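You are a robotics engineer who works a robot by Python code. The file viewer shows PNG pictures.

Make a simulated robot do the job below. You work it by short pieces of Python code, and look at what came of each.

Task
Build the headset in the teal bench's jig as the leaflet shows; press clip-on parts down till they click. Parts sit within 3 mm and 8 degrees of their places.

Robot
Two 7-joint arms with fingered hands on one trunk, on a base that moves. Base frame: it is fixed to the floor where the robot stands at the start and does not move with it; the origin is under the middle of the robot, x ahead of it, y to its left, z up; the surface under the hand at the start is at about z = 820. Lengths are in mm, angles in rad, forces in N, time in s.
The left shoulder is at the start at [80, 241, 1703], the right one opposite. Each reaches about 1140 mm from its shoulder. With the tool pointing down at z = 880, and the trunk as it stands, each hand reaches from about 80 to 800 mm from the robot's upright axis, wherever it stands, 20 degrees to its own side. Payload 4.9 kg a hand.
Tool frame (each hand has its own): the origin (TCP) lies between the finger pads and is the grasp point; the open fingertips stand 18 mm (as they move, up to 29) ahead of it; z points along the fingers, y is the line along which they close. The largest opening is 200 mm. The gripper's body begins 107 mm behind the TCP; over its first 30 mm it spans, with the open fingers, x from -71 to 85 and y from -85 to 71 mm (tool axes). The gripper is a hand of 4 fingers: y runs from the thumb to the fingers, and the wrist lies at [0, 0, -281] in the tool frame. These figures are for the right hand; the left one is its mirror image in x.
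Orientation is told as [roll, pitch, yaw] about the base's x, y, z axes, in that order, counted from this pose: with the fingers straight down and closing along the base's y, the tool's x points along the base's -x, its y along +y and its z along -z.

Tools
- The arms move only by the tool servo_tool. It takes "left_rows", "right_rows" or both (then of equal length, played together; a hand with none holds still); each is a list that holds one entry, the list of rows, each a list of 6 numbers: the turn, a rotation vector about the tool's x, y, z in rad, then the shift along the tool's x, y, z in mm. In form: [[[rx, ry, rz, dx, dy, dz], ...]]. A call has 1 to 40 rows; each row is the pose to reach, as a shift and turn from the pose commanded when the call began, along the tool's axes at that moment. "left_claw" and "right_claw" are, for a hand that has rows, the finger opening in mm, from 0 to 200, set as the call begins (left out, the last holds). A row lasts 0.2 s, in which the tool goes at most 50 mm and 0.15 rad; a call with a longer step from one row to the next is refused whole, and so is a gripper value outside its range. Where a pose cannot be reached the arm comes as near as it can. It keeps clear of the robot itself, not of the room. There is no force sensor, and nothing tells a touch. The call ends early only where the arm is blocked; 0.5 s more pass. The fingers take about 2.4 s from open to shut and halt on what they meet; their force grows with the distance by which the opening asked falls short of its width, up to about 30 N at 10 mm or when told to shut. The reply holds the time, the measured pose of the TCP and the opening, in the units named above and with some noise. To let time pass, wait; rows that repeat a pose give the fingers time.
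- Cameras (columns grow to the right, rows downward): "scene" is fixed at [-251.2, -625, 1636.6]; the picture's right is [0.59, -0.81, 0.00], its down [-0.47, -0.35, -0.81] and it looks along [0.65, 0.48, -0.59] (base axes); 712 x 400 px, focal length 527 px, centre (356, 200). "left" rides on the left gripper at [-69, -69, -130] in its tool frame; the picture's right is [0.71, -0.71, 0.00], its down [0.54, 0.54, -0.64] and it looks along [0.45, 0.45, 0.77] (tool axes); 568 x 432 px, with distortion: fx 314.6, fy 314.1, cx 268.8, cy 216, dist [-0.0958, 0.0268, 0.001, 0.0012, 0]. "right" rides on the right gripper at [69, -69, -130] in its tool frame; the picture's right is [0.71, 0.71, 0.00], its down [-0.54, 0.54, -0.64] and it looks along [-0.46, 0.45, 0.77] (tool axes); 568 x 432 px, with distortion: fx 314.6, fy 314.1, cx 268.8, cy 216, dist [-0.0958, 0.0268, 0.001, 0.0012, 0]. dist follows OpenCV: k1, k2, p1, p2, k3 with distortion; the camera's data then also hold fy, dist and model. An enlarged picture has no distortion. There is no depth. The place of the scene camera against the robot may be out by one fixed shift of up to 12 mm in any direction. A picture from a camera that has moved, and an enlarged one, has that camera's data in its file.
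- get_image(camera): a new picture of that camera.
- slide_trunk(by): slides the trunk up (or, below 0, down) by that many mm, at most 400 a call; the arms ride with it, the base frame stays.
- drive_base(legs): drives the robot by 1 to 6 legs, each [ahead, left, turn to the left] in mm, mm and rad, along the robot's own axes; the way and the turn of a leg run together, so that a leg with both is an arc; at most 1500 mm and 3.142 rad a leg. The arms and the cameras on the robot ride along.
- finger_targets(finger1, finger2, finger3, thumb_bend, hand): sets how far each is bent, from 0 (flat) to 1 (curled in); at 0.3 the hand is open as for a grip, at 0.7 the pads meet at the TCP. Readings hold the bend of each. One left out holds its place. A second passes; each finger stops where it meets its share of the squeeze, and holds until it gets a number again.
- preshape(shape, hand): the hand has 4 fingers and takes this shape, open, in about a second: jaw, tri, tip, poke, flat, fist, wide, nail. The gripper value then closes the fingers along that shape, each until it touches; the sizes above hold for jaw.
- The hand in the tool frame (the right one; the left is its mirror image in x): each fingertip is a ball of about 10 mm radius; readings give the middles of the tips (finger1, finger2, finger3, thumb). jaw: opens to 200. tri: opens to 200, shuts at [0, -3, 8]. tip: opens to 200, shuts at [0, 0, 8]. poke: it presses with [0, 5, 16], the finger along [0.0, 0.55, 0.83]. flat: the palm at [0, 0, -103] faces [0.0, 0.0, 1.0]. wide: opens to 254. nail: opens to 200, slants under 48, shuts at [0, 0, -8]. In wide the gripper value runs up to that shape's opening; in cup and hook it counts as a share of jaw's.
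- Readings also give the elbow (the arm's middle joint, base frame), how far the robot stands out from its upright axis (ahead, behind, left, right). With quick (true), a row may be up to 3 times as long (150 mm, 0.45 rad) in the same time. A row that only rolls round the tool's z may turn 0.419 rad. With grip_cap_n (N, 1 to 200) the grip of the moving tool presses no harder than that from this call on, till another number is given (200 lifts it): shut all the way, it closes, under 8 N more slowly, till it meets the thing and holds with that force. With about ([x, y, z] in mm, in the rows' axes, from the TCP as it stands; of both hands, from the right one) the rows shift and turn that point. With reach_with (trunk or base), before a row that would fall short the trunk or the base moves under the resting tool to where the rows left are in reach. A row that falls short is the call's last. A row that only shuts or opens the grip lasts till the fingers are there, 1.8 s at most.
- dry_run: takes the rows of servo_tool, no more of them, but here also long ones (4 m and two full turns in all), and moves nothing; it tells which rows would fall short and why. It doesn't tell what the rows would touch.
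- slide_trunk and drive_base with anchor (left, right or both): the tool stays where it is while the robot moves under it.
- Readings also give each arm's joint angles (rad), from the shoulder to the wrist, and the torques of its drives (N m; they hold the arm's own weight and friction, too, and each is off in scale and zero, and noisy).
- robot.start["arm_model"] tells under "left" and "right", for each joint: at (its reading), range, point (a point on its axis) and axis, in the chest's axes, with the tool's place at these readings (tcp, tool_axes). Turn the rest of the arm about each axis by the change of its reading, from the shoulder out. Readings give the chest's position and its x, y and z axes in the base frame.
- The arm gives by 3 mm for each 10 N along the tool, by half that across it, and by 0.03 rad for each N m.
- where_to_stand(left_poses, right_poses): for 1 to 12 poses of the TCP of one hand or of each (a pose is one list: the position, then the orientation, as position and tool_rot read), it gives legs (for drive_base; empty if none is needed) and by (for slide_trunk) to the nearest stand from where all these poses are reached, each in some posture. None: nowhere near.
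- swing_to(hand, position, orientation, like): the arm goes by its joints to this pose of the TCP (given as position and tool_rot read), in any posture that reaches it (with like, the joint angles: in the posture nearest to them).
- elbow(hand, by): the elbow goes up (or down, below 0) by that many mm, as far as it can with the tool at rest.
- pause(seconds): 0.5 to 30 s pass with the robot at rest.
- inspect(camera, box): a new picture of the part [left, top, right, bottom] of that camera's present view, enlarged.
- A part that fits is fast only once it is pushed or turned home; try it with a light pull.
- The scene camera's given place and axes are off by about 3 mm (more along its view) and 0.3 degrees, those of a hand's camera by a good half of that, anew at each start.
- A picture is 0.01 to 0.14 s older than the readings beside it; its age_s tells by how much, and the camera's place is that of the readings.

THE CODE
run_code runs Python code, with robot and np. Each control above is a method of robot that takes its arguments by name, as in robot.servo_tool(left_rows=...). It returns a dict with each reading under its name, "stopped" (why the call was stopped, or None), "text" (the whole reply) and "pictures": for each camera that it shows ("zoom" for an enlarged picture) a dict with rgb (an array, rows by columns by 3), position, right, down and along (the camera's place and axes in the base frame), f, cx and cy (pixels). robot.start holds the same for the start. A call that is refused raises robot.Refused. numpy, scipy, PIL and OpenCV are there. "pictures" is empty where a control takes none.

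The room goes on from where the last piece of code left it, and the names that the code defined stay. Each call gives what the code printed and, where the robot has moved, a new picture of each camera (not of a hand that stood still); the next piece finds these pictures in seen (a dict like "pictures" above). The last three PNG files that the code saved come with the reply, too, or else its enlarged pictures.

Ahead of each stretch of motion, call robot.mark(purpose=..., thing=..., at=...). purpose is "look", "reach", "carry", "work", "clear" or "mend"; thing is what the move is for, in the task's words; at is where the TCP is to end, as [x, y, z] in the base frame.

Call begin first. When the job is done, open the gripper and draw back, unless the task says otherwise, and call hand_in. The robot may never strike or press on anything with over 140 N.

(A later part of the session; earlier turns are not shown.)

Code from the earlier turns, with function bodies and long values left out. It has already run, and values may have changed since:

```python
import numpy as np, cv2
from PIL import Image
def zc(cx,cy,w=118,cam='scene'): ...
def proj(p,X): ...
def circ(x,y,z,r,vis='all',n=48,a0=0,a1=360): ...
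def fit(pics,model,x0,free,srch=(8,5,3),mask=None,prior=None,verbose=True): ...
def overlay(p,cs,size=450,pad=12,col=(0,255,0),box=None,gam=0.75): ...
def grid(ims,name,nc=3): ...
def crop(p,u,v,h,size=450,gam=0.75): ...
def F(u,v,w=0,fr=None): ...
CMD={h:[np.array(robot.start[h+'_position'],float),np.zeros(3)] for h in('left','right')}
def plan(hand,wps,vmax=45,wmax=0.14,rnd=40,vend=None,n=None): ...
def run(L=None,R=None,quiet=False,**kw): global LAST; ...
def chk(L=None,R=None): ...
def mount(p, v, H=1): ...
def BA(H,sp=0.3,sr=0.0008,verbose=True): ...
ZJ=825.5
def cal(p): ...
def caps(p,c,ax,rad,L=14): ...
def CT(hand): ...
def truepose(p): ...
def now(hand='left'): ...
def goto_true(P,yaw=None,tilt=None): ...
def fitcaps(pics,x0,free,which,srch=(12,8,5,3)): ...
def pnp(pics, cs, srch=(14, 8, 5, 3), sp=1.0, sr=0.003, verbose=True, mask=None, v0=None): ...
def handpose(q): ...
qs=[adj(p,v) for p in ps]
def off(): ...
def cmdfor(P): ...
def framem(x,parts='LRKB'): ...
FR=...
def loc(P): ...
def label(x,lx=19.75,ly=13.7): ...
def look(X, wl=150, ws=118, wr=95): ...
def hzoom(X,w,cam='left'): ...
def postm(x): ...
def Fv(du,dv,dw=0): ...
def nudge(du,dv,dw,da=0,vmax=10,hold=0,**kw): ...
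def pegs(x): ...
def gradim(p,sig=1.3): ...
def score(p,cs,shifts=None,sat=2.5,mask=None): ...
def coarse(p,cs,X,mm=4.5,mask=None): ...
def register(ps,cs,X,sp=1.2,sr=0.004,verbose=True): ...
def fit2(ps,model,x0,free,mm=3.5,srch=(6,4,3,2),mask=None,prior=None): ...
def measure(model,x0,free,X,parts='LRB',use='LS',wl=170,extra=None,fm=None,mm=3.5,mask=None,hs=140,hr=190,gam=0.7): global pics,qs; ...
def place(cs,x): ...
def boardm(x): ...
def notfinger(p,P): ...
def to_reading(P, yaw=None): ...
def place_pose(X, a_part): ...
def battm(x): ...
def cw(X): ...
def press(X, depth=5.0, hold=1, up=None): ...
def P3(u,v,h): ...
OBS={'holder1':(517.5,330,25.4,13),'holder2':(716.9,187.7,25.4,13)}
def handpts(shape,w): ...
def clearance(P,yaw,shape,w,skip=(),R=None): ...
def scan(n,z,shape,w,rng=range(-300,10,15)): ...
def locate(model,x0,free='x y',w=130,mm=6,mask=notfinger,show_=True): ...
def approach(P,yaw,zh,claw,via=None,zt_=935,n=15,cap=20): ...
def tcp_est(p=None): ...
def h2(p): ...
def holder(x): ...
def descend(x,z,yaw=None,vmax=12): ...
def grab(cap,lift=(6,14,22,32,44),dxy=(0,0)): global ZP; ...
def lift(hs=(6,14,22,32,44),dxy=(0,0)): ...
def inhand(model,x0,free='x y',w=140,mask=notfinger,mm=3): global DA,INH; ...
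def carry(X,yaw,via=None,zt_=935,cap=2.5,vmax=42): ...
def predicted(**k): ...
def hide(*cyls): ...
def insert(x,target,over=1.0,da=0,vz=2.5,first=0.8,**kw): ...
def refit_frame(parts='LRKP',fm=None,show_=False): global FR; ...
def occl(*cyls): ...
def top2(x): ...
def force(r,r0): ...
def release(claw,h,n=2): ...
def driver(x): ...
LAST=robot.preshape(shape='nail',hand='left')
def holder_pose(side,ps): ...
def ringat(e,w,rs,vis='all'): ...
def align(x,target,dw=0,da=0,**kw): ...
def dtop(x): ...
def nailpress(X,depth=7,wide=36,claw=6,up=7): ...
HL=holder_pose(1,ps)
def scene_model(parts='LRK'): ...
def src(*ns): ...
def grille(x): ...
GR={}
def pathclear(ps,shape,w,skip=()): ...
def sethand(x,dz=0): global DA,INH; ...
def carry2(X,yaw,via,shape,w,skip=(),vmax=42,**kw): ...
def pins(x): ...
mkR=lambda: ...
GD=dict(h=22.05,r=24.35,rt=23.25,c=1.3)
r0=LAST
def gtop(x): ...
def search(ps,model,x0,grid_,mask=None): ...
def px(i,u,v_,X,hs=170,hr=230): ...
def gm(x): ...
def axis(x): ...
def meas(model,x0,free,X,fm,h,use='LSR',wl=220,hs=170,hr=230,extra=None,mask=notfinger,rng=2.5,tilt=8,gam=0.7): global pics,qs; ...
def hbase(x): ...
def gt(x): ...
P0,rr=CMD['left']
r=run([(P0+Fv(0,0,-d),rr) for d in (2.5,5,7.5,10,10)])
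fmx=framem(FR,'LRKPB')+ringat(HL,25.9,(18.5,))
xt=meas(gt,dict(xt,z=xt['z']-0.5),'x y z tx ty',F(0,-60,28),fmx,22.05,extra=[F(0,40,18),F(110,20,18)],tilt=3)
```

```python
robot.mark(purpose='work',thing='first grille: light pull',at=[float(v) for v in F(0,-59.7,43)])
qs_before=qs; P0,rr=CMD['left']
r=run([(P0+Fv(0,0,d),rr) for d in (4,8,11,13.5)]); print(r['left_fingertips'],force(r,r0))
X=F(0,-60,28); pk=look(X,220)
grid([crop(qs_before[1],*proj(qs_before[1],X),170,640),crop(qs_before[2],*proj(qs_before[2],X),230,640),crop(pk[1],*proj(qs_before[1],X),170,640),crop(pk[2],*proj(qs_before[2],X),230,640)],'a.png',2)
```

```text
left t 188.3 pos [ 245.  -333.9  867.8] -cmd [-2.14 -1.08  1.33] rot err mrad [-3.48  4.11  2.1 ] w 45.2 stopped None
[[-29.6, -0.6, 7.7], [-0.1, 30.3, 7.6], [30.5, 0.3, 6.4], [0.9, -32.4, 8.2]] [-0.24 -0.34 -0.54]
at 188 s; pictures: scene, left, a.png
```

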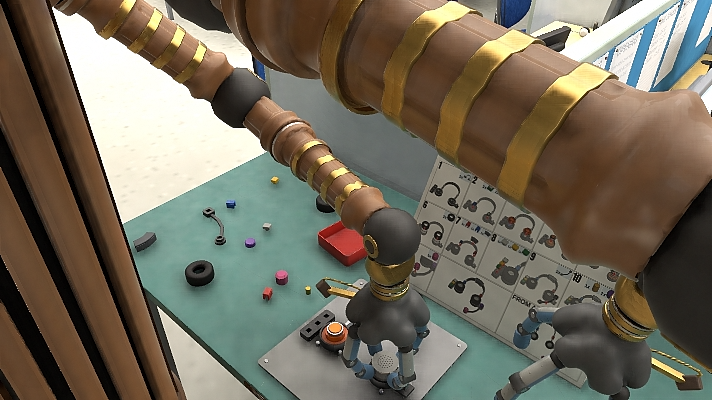

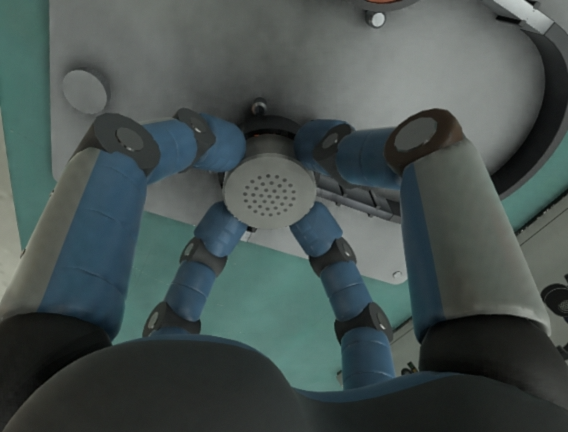

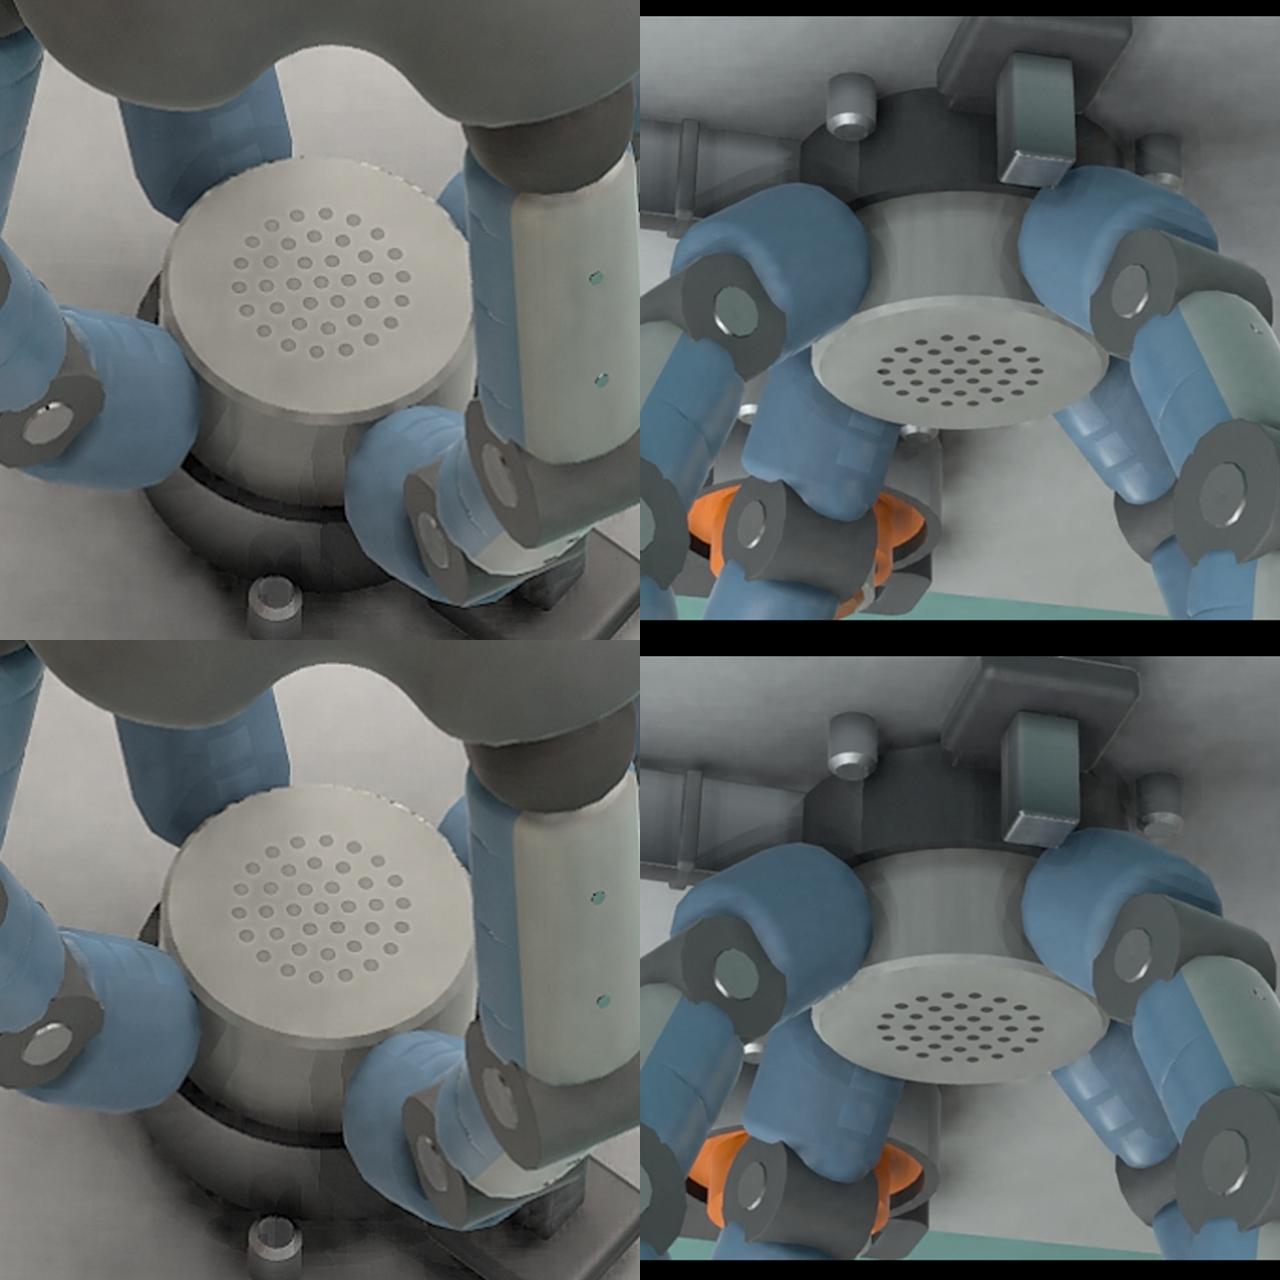

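```python
P0,rr=CMD['left']
r=run([(P0+Fv(0,0,-2.5),rr),(P0+Fv(0,0,-4.2),rr)])
robot.mark(purpose='clear',thing='first grille',at=[float(v) for v in F(0,-60,90)])
P0,rr=CMD['left']
r=run([(P0,rr),(P0,rr),(P0+[0,0,1.5],rr),(P0+[0,0,6],rr),(P0+[0,0,18],rr),(P0+[0,0,34],rr)],left_claw=66,grip_cap_n=20)
g=GR['gr2']; Y=np.radians(-190)
robot.mark(purpose='reach',thing='second grille',at=[g['x'],g['y'],844])
T=cmdfor([g['x']+1.5,g['y'],872]); P0,rr=CMD['left']
ps=plan('left',[(P0+[15,40,30],rr),(np.r_[T[:2]-[25,35],925],(0,0,Y)),(np.r_[T[:2],895],(0,0,Y)),(T,(0,0,Y))],rnd=50)
print(len(ps),min(pathclear(ps,'jaw',66,('gr2',))),chk(ps)[:25])
r=run(ps); print(r['left_fingertips'])
xg=locate(grille,dict(g,**GD),'x y',w=190); print(tcp_est())
pf=refit_frame(show_=True)
xq=fit(pf[1:2],gt,dict(xt,tx=0,ty=0,**dict(zip('xyz',F(0,-60,37)))),'x y',srch=(4,3,2)); print(loc([xq[k] for k in 'xyz']))
```

```text
left t 189.6 pos [ 246.5 -333.9  864.1] -cmd [-0.64 -1.08  1.83] rot err mrad [-4.42  2.34  2.1 ] w 45.2 stopped None
left t 192.3 pos [ 246.1 -334.7  897.3] -cmd [-1.04 -1.88  1.03] rot err mrad [-3.53  1.87  2.1 ] w 64.9 stopped None
21 (31.0, 'wall') every row is in reach
lef
left t 197.1 pos [704.3 301.3 873.3] -cmd [ 0.15 -0.07  2.3 ] rot err mrad [ 3.76 -1.68 -1.06] w 64.9 stopped None
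[[-43.7, 0.7, 7.4], [-0.3, 42.1, 9.3], [43.2, 0.1, 7.6], [0.7, -42.3, 8.4]]
{'x': 702.43, 'y': 302.16} n 77 inl 0.90
[703.37 301.23 872.89]
{'x': 249.83, 'y': -273.0, 'a': np.float64(-5.48)} n 367 inl 0.89
{'x': 244.19, 'y': -332.6} n 74 inl 0.91
[  0.07 -59.87  37.  ]
at 197 s; pictures: scene, left, a.png, b.png
```

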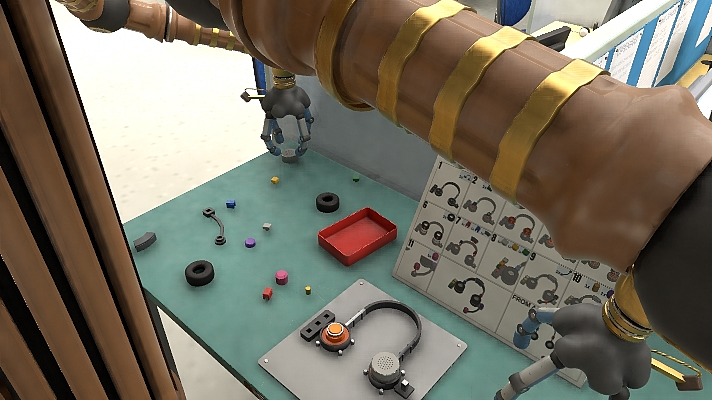

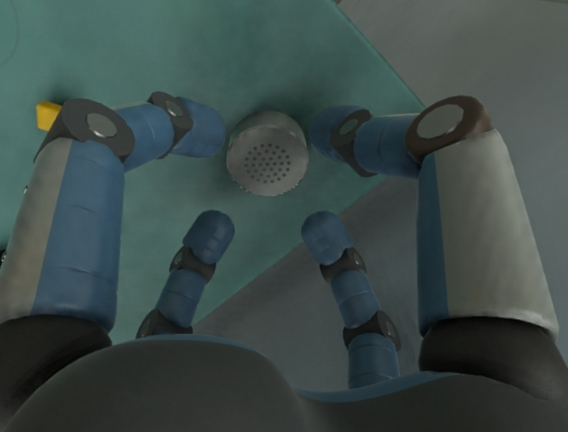

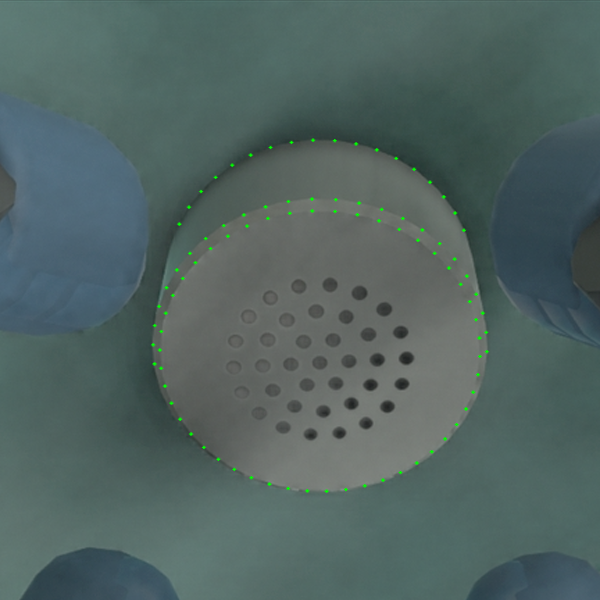

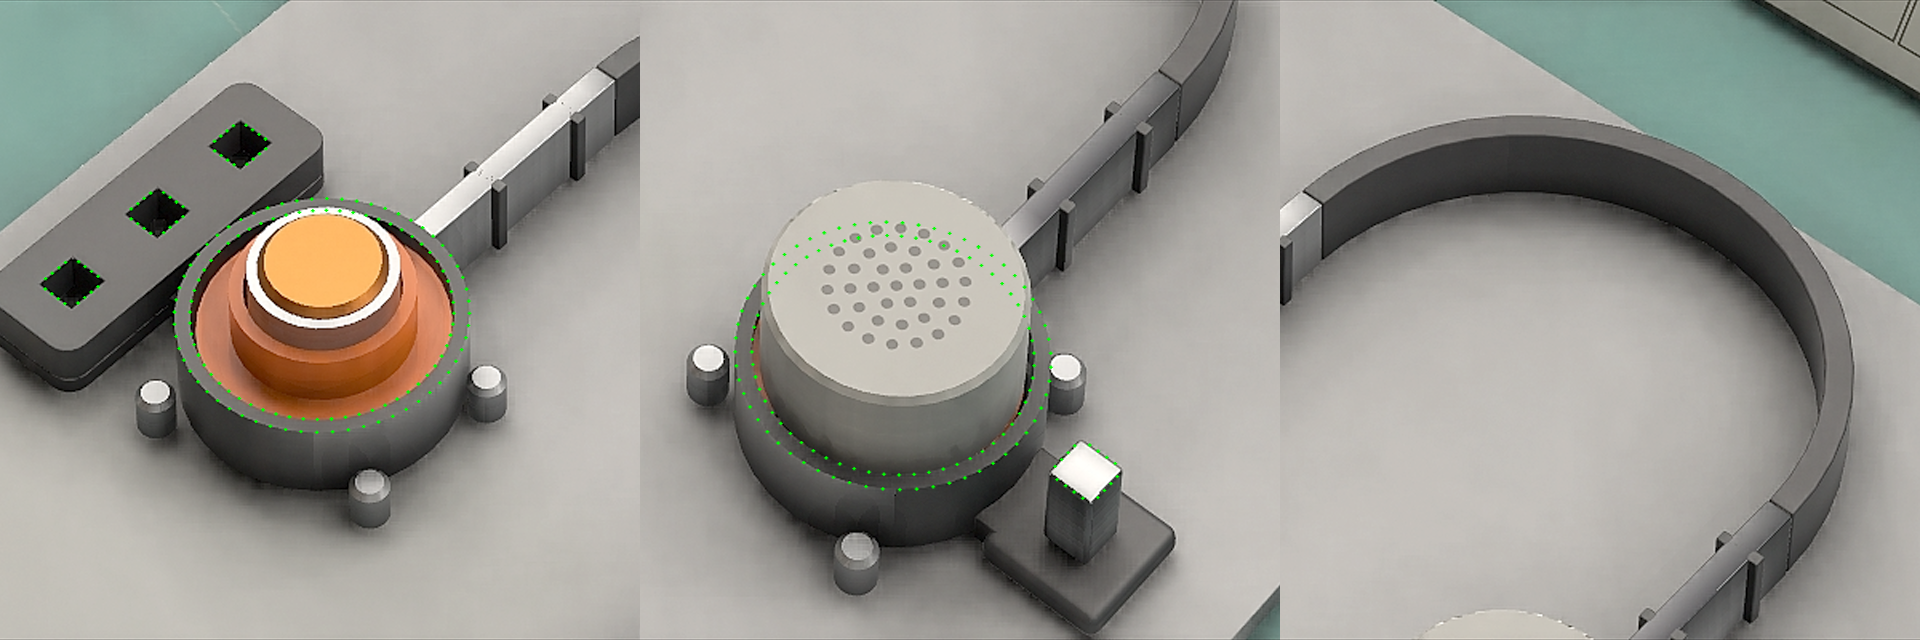

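```python
def collar(x): return place([circ(0,0,0,18.5,n=90),circ(0,0,0,15.52,'near',n=90)],x)
dl=F(0.2,59.8,0)
hc=fit(pf[:1],collar,dict(zip('xyz',F(HL[0],HL[1],25.9))),'x y',mask=occl((dl[0],dl[1],14.5,ZJ+26,ZJ+32)),srch=(4,3,2)); HL=loc([hc[k] for k in 'xyz']); print(HL)
Image.fromarray(overlay(pf[0],collar(hc),700,pad=30)).save('b.png')
r=descend(xg,844.5)
grab(10); OBS.pop('gr2')
x1=locate(grille,dict(xg,x=tcp_est()[0],y=tcp_est()[1]),'x y',w=190,show_=False)
sethand(x1,1.0)
X=F(HL[0],HL[1],28.7); robot.mark(purpose='carry',thing='second grille',at=[float(v) for v in X+[0,0,10]])
P0,rr=CMD['left']
r=carry2(X,np.radians(-187),[(P0+[-10,-12,80],rr),(np.r_[X[:2]+[50,60],935],rr)],'jaw',44)
def fm5(x=None,L='L'):
    x=x or FR
    return framem(x,'LRKPB')+[circ(*F(0,-60,37,x),23.25),circ(*F(0,-60,35.7,x),24.35,'nearw')]
_=refit_frame(); fmx=fm5()
xp_=predicted(); xt=dict(xp_,z=xp_['z']+22.05,a=0)
xt=meas(gm,xt,'x y z tx ty',F(0,60,35),fmx,22.05,extra=[F(0,-60,25),F(110,30,18)],tilt=3,use='LS')
```

```text
{'x': 255.41, 'y': -213.8} n 110 inl 0.99
[-0.09 59.45 25.9 ]
left t 198.5 pos [703.8 300.5 843.4] -cmd [ 0.59 -1.81  0.79] rot err mrad [ 1.8  -1.33 -1.06] w 64.9 stopped None
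left t 199.8 pos [703.8 300.9 843.4] -cmd [ 0.59 -1.41  0.79] rot err mrad [ 3.76 -1.68 -1.06] w 43.5 stopped None
[[-31.8, 0.7, 8.0], [-1.3, 31.0, 8.5], [31.4, 0.0, 7.7], [-0.2, -32.0, 8.0]] [-1.71, 23.19, 8.22, 2.8, -0.27, 0.02, 0.07]
{'x': 702.03, 'y': 302.03} n 57 inl 0.82
in hand [-0.74 -0.59 23.04] 190.0
24 rows, least clearance (45.0, 'wall')
left t 204.8 pos [ 258.4 -216.7  878.7] -cmd [-1.38 -2.01  2.26] rot err mrad [ 2.23  1.74 -3.42] w 43.6 stopped None
[[-31.4, -0.1, 6.5], [-1.7, 29.9, 8.9], [31.4, 0.0, 7.7], [-0.1, -30.6, 8.2]] [-1.0, 12.89, 5.45, 7.34, -0.34, -0.02, 0.06]
{'x': 249.72, 'y': -272.83, 'a': np.float64(-5.22)} n 270 inl 0.74
pnp [-2.25  1.52 -2.25] [-6.7  -6.62  2.67] n 274 inl 0.74
pnp [ 2.2   2.23 -2.42] [2.9  2.73 2.13] n 180 inl 0.92
{'x': 256.89, 'y': -214.65, 'z': 875.2, 'tx': np.float64(-0.39), 'ty': np.float64(0.23)} n 114 inl 0.78
top [ 1.85 58.6  49.7 ] bottom [ 1.77 58.44 27.65] turn 5.22
at 205 s; pictures: scene, left, b.png, a.png
```

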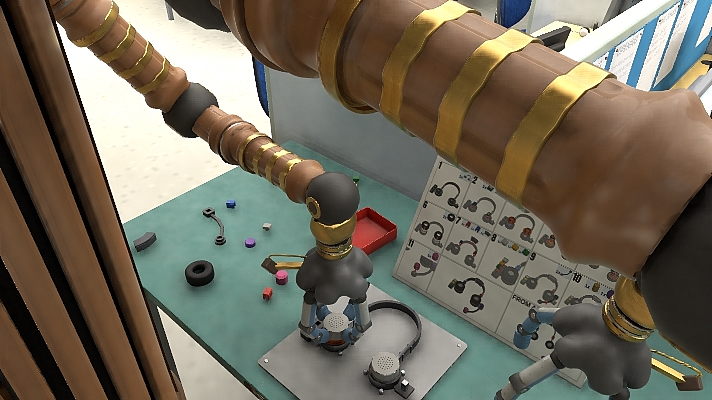

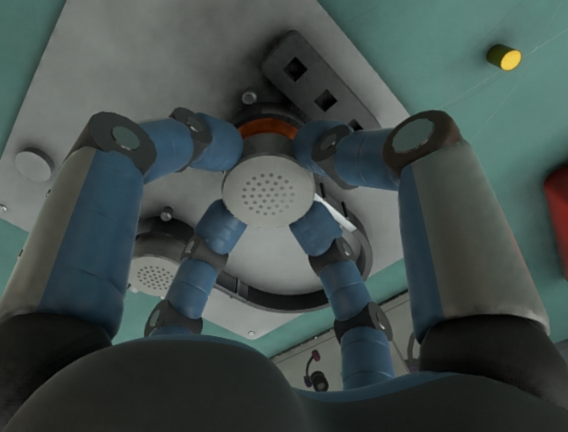

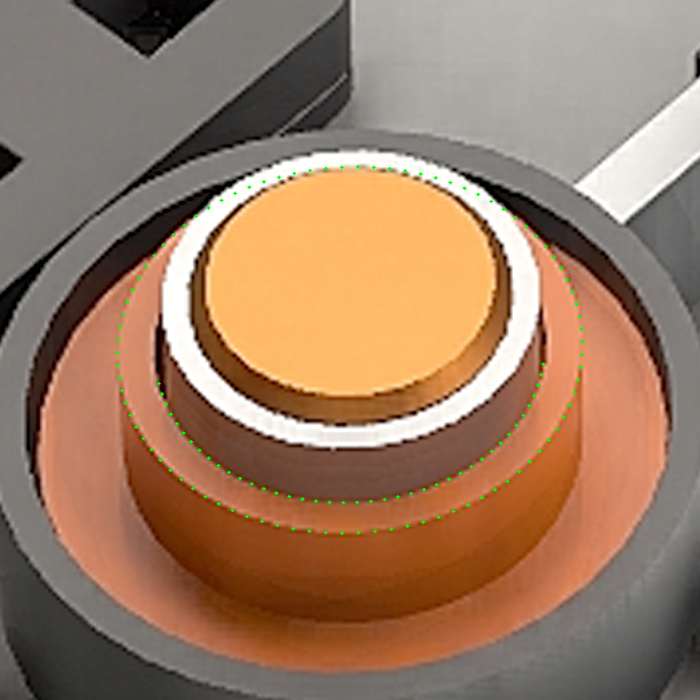

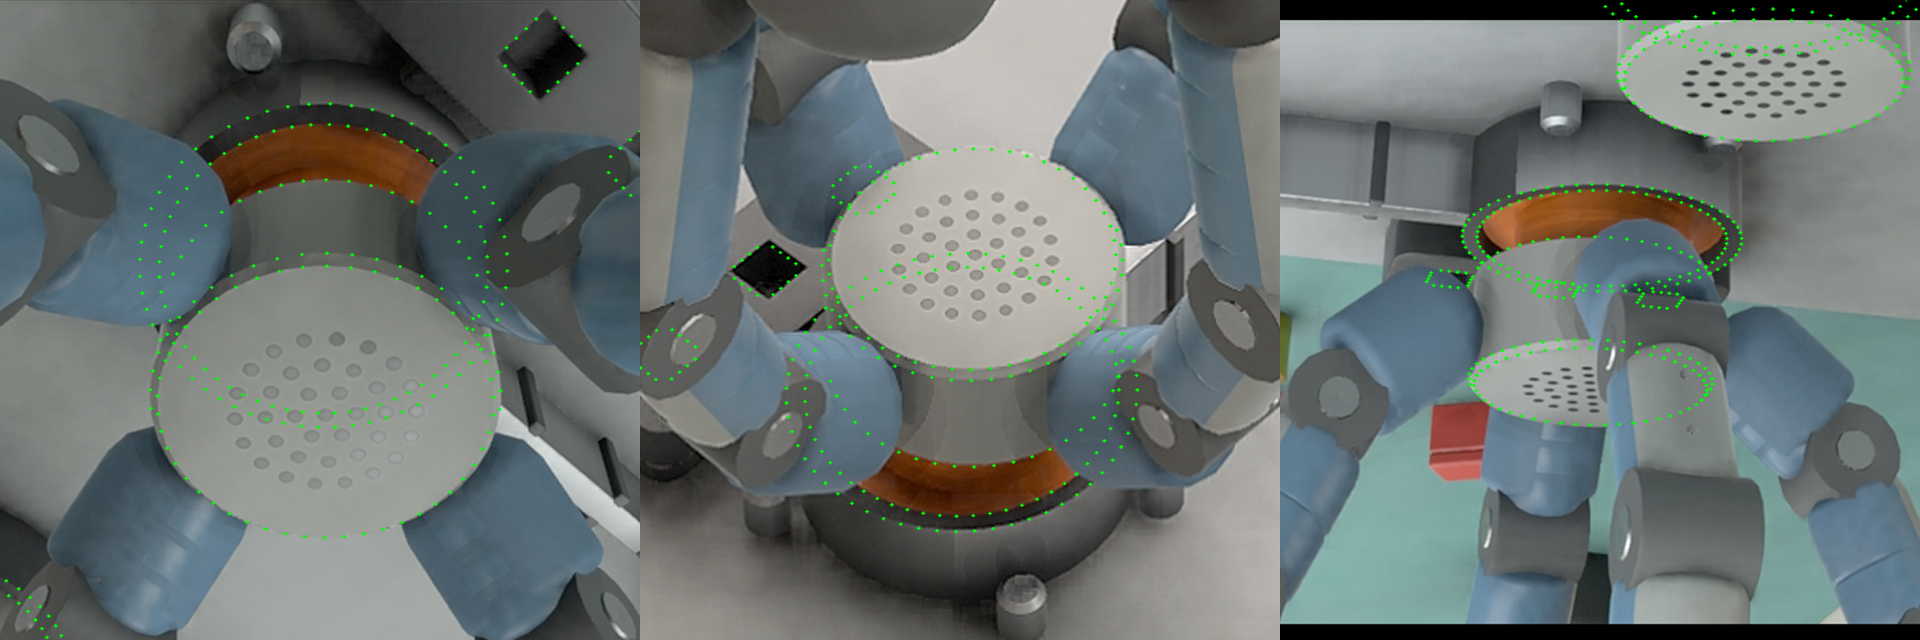

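```python
def refit2(m,mask=notfinger,show_=False,views=((335,335),(392,370),(395,322)),srch=(4,3,2)):
    global FR
    ps=[cal(zc(u,v_,118)) for u,v_ in views]
    y=search(ps,m,FR,dict(x=np.arange(-1.2,1.3,0.4),y=np.arange(-1.2,1.3,0.4),a=np.arange(-0.012,0.0121,0.003)),mask)
    FR=fit(ps,m,y,'x y a',srch=srch[1:],mask=mask)
    if show_: grid([overlay(p,m(FR),640,box=(356,200,200)) for p in ps],'b.png',3)
    return ps
FR=dict(FR,x=249.83,y=-273.0,a=np.radians(-5.48))
gR=F(0,-60); Bc=np.array([xt[k] for k in 'xyz'])-22.05*axis(xt)
mk=hide((gR[0],gR[1],24.3,ZJ+15,ZJ+35.5),(Bc[0],Bc[1],24.3,Bc[2],Bc[2]+22))
pf=refit2(fm5,mk,True)
xt=meas(gm,xt,'x y z tx ty',F(0,60,35),fm5(),22.05,extra=[F(0,-60,25),F(110,30,18)],tilt=2,use='LS',rng=1)
x2=fit(qs,gm,xt,'x y z tx ty',mask=notfinger,srch=(3,2)); print(loc(np.array([x2[k] for k in 'xyz'])-22.05*axis(x2)))
```

```text
{'x': 249.86, 'y': -273.0, 'a': np.float64(-5.53)} n 400 inl 0.81
pnp [-1.42  1.59 -2.14] [-6.23 -6.66 -3.14] n 273 inl 0.75
pnp [-0.02  1.58 -2.33] [ 2.86  2.56 -3.17] n 188 inl 0.91
{'x': 257.26, 'y': -214.85, 'z': 875.27, 'tx': np.float64(-0.24), 'ty': np.float64(0.13)} n 117 inl 0.93
top [ 1.76 58.59 49.77] bottom [ 1.72 58.5  27.72] turn 5.53
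{'x': 257.25, 'y': -214.83, 'z': 875.3, 'tx': np.float64(-0.11), 'ty': np.float64(0.07)} n 147 inl 0.93
[ 1.72 58.57 27.75]
at 205 s; pictures: b.png, a.png
```

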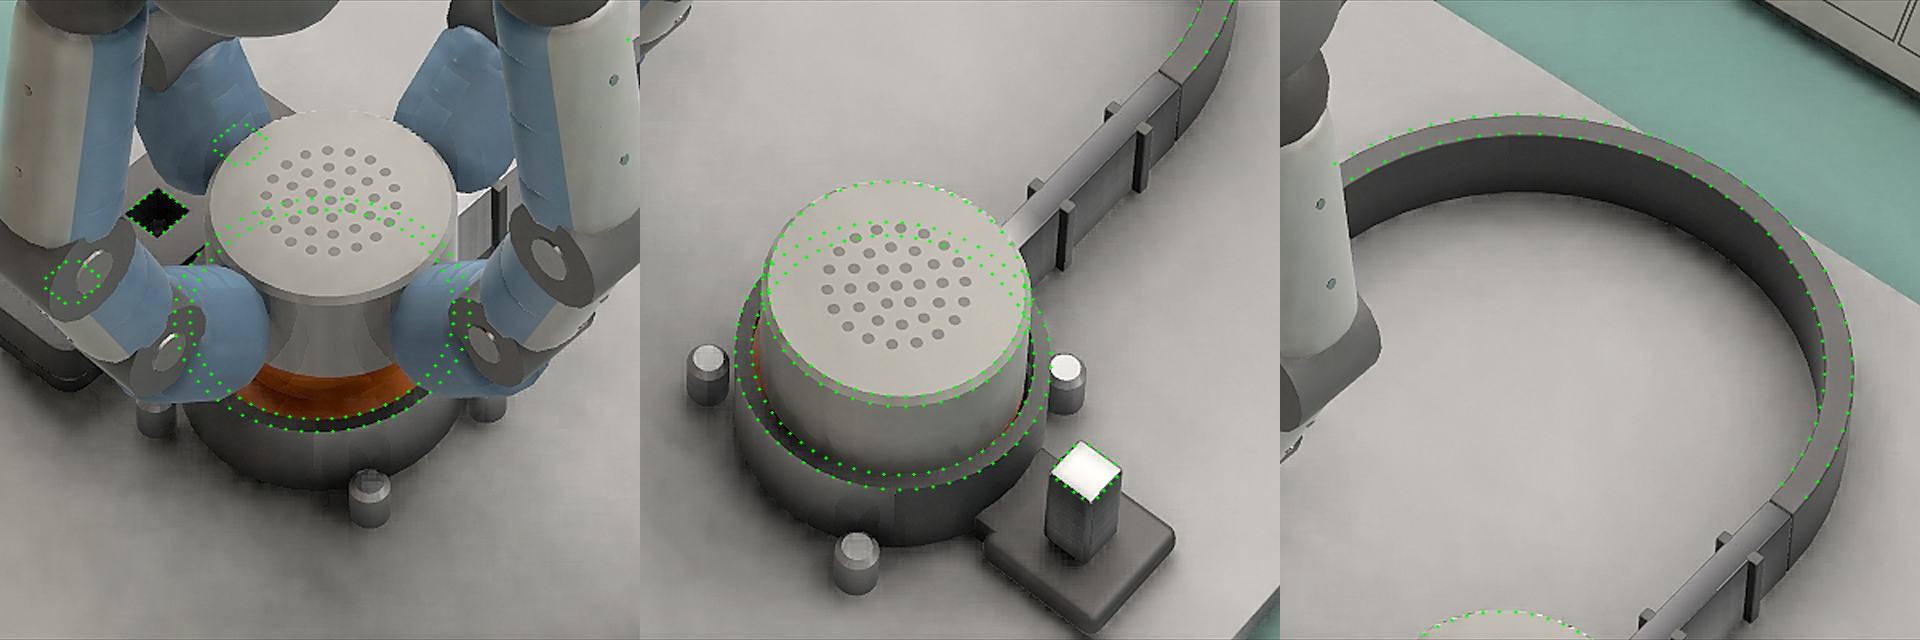

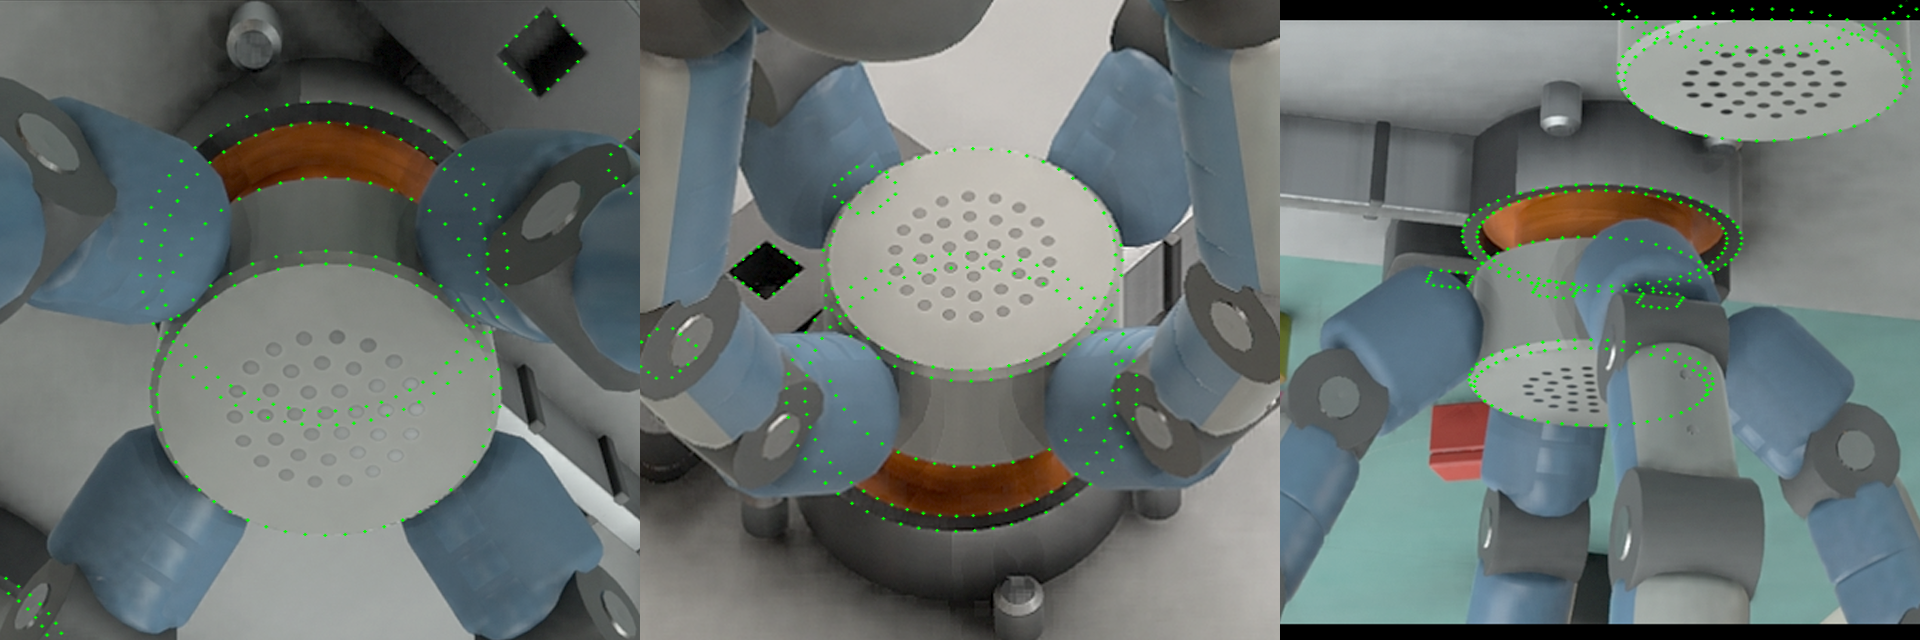

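```python
HL=loc([hc[k] for k in 'xyz']); r0=LAST
def bot(x,h): return np.array([x[k] for k in 'xyz'])-h*axis(x)
def goto(x,h,target,dws,**kw):
    e=np.array(target[:2])-loc(bot(x,h))[:2]; P0,rr=CMD['left']; print('shift',e)
    r=run([(P0+Fv(e[0]*(0.7 if i==0 else 1),e[1]*(0.7 if i==0 else 1),d),rr) for i,d in enumerate(dws)],**kw); print(r['left_fingertips'],'force',force(r,r0))
    d=Fv(e[0],e[1],dws[-1]); return dict(x,x=x['x']+d[0],y=x['y']+d[1],z=x['z']+d[2])
xt=goto(x2,22.05,HL,[0,-0.3,-1.5,-3.2,-5])
xt=meas(gm,xt,'x y z tx ty',F(0,60,32),fm5(),22.05,extra=[F(0,-60,25),F(110,30,18)],tilt=4,use='LS',rng=2.5)
```

```text
shift [-1.9   0.89]
left t 206.0 pos [ 257.1 -214.8  873. ] -cmd [-0.87 -1.18  1.56] rot err mrad [ 1.98 -0.25 -3.42] w 43.6 stopped None
[[-31.4, -0.1, 6.5], [-1.7, 29.9, 8.9], [31.4, 0.0, 7.7], [-0.1, -30.6, 8.2]] force [ 0.3  -0.1  -0.14]
pnp [-1.17  2.2  -1.5 ] [-8.2  -5.71 -3.55] n 265 inl 0.79
pnp [ 0.19  1.71 -2.11] [ 2.33  2.83 -2.94] n 181 inl 0.88
{'x': 255.68, 'y': -212.67, 'z': 870.6, 'tx': np.float64(-0.07), 'ty': np.float64(-0.24)} n 111 inl 0.95
top [-0.02 60.61 45.1 ] bottom [ 0.07 60.59 23.05] turn 5.53
at 206 s; pictures: scene, left, a.png
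```

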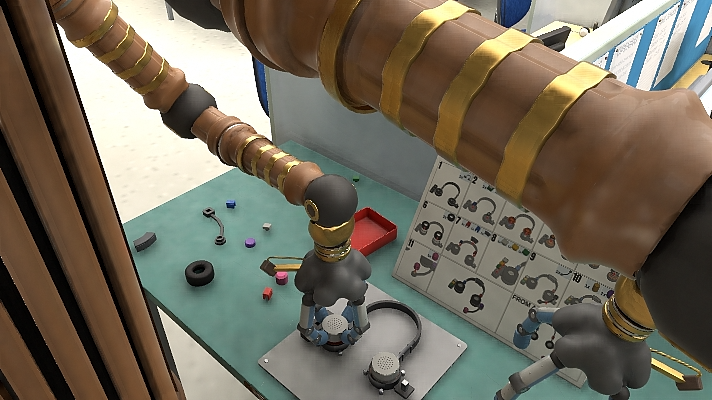

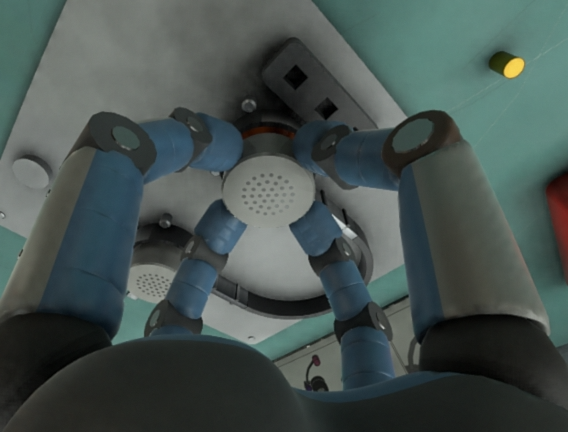

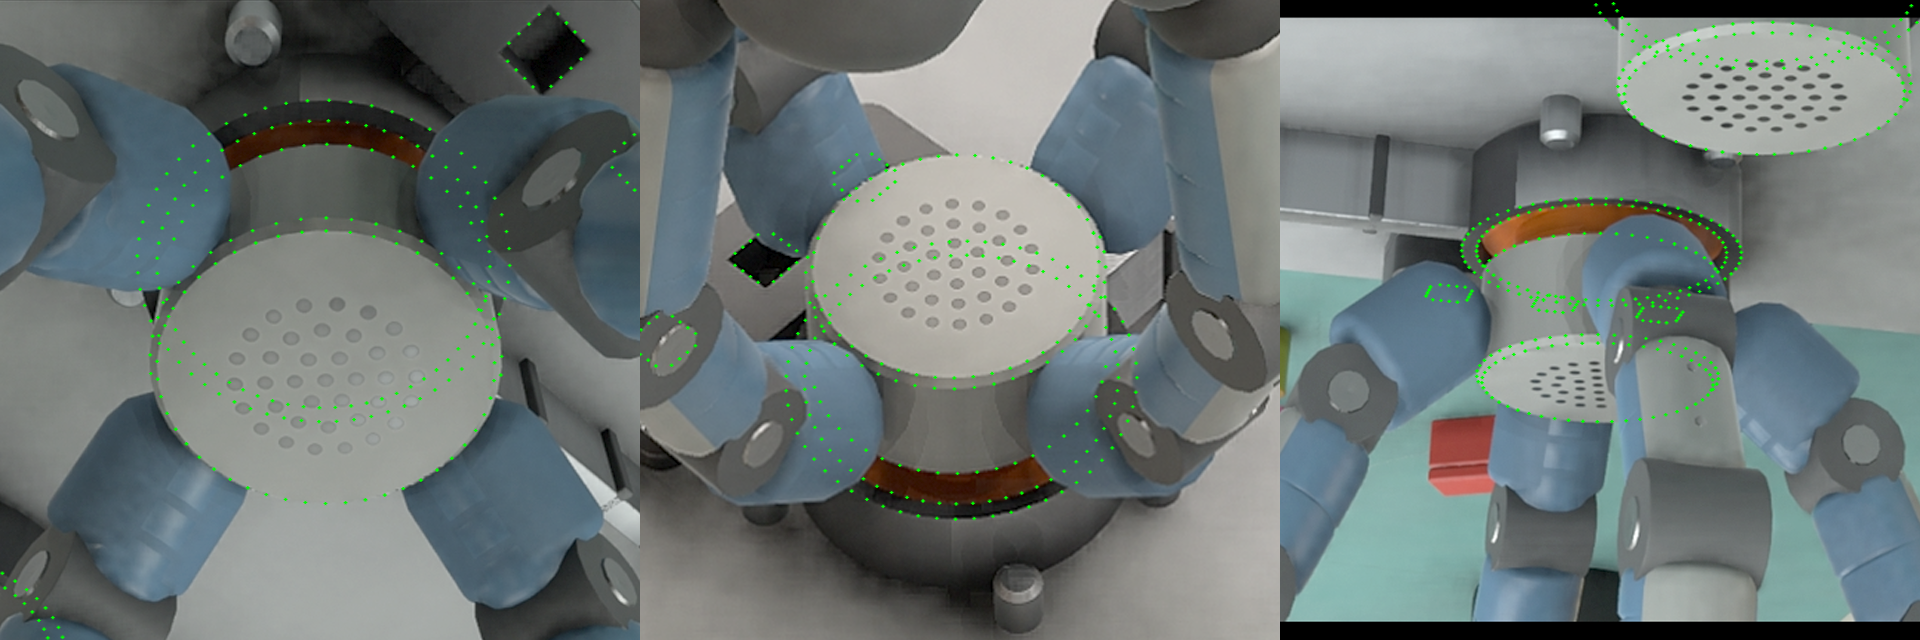

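```python
robot.mark(purpose='work',thing='second grille: press it home',at=[float(v) for v in F(0,60,38)])
P0,rr=CMD['left']
r=run([(P0+Fv(0,-0.2,-d),rr) for d in (2.5,5.5,8.5,11.5,14.5,17.5,19,19)]); print(r['left_fingertips'],force(r,r0))
xt=meas(gt,dict(xt,**dict(zip('xyz',F(0,60,37.3)))),'x y z tx ty',F(0,60,28),fm5(),22.05,extra=[F(0,-60,25),F(110,30,18)],tilt=3,use='LS',rng=2)
qs_before=qs
```

```text
left t 207.8 pos [ 258.  -215.5  862.6] -cmd [ 0.05 -1.68 10.16] rot err mrad [-6.32 -2.24 -2.43] w 44.5 stopped None
[[-31.4, -0.1, 6.5], [-1.4, 30.3, 6.8], [30.9, -1.1, 8.1], [-0.1, -30.6, 8.2]] [-0.28  1.04 20.03]
pnp [-0.21 -0.07  1.44] [ 2.77 -0.24 -5.44] n 189 inl 0.60
pnp [ 0.46  1.45 -2.06] [ 2.52  3.1  -2.23] n 174 inl 0.81
{'x': 255.9, 'y': -212.82, 'z': 861.9, 'tx': np.float64(1.0), 'ty': np.float64(0.26)} n 101 inl 0.90
top [ 0.21 60.48 36.4 ] bottom [ 0.07 60.85 14.35] turn 5.53
at 208 s; pictures: scene, left, a.png
```

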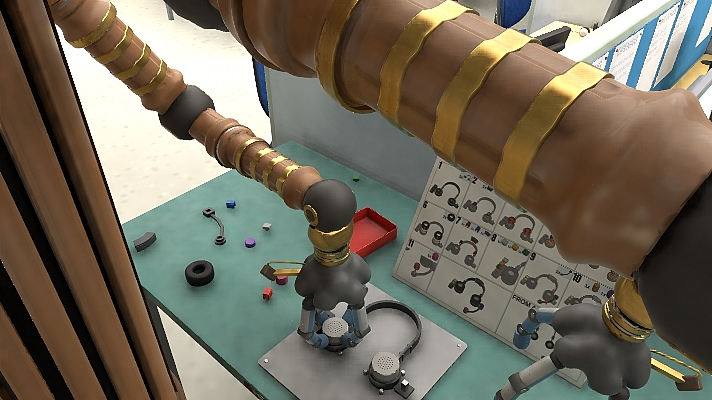

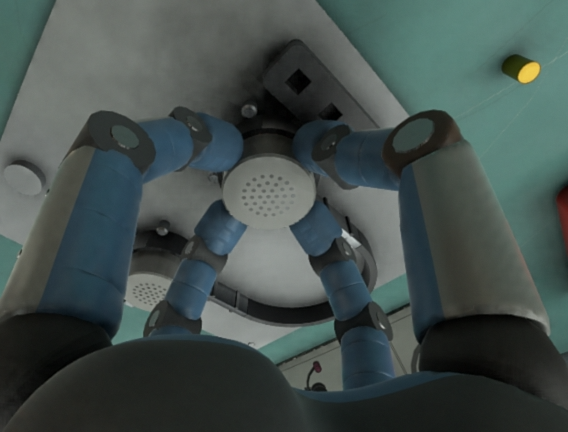

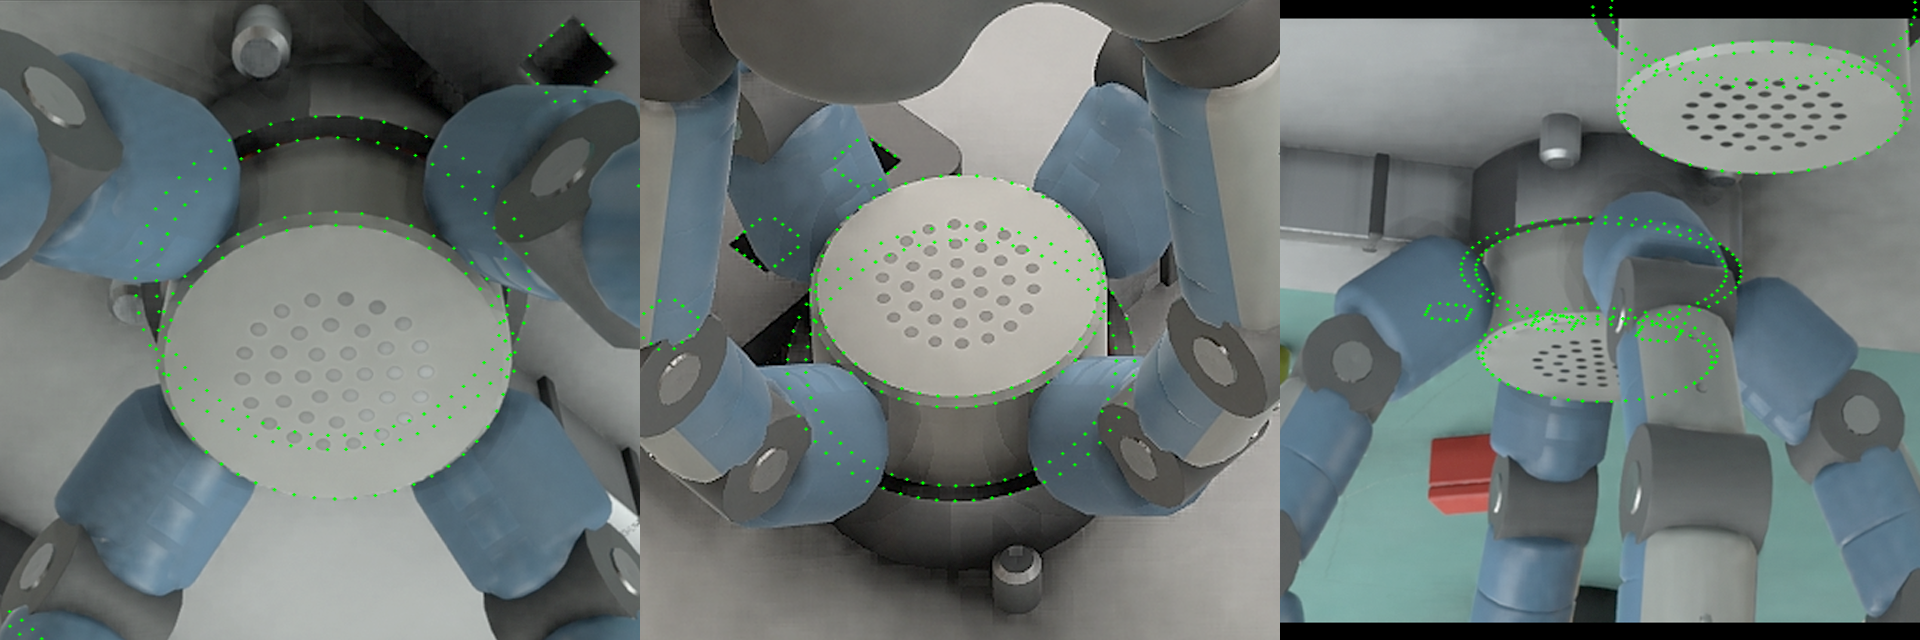

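```python
robot.mark(purpose='work',thing='second grille: light pull',at=[float(v) for v in F(0,60,41)])
P0,rr=CMD['left']
r=run([(P0+Fv(0,0,d),rr) for d in (4,8,10.5,12)]); print(r['left_fingertips'],force(r,r0))
def compare(qb,X,wl=220,hs=170,hr=230):
    pk=look(X,wl)
    grid([crop(qb[1],*proj(qb[1],X),hs,640),crop(qb[2],*proj(qb[2],X),hr,640),crop(pk[1],*proj(qb[1],X),hs,640),crop(pk[2],*proj(qb[2],X),hr,640)],'a.png',2)
compare(qs_before,F(0,60,28))
```

```text
left t 209.1 pos [ 256.6 -215.9  866.2] -cmd [-1.35 -2.08  1.76] rot err mrad [-0.87  1.12 -3.42] w 44.2 stopped None
[[-31.4, -0.1, 6.5], [-1.0, 30.4, 8.0], [31.6, -0.8, 7.9], [-0.1, -30.6, 8.2]] [ 0.1  -0.03 -0.24]
at 209 s; pictures: scene, a.png
```

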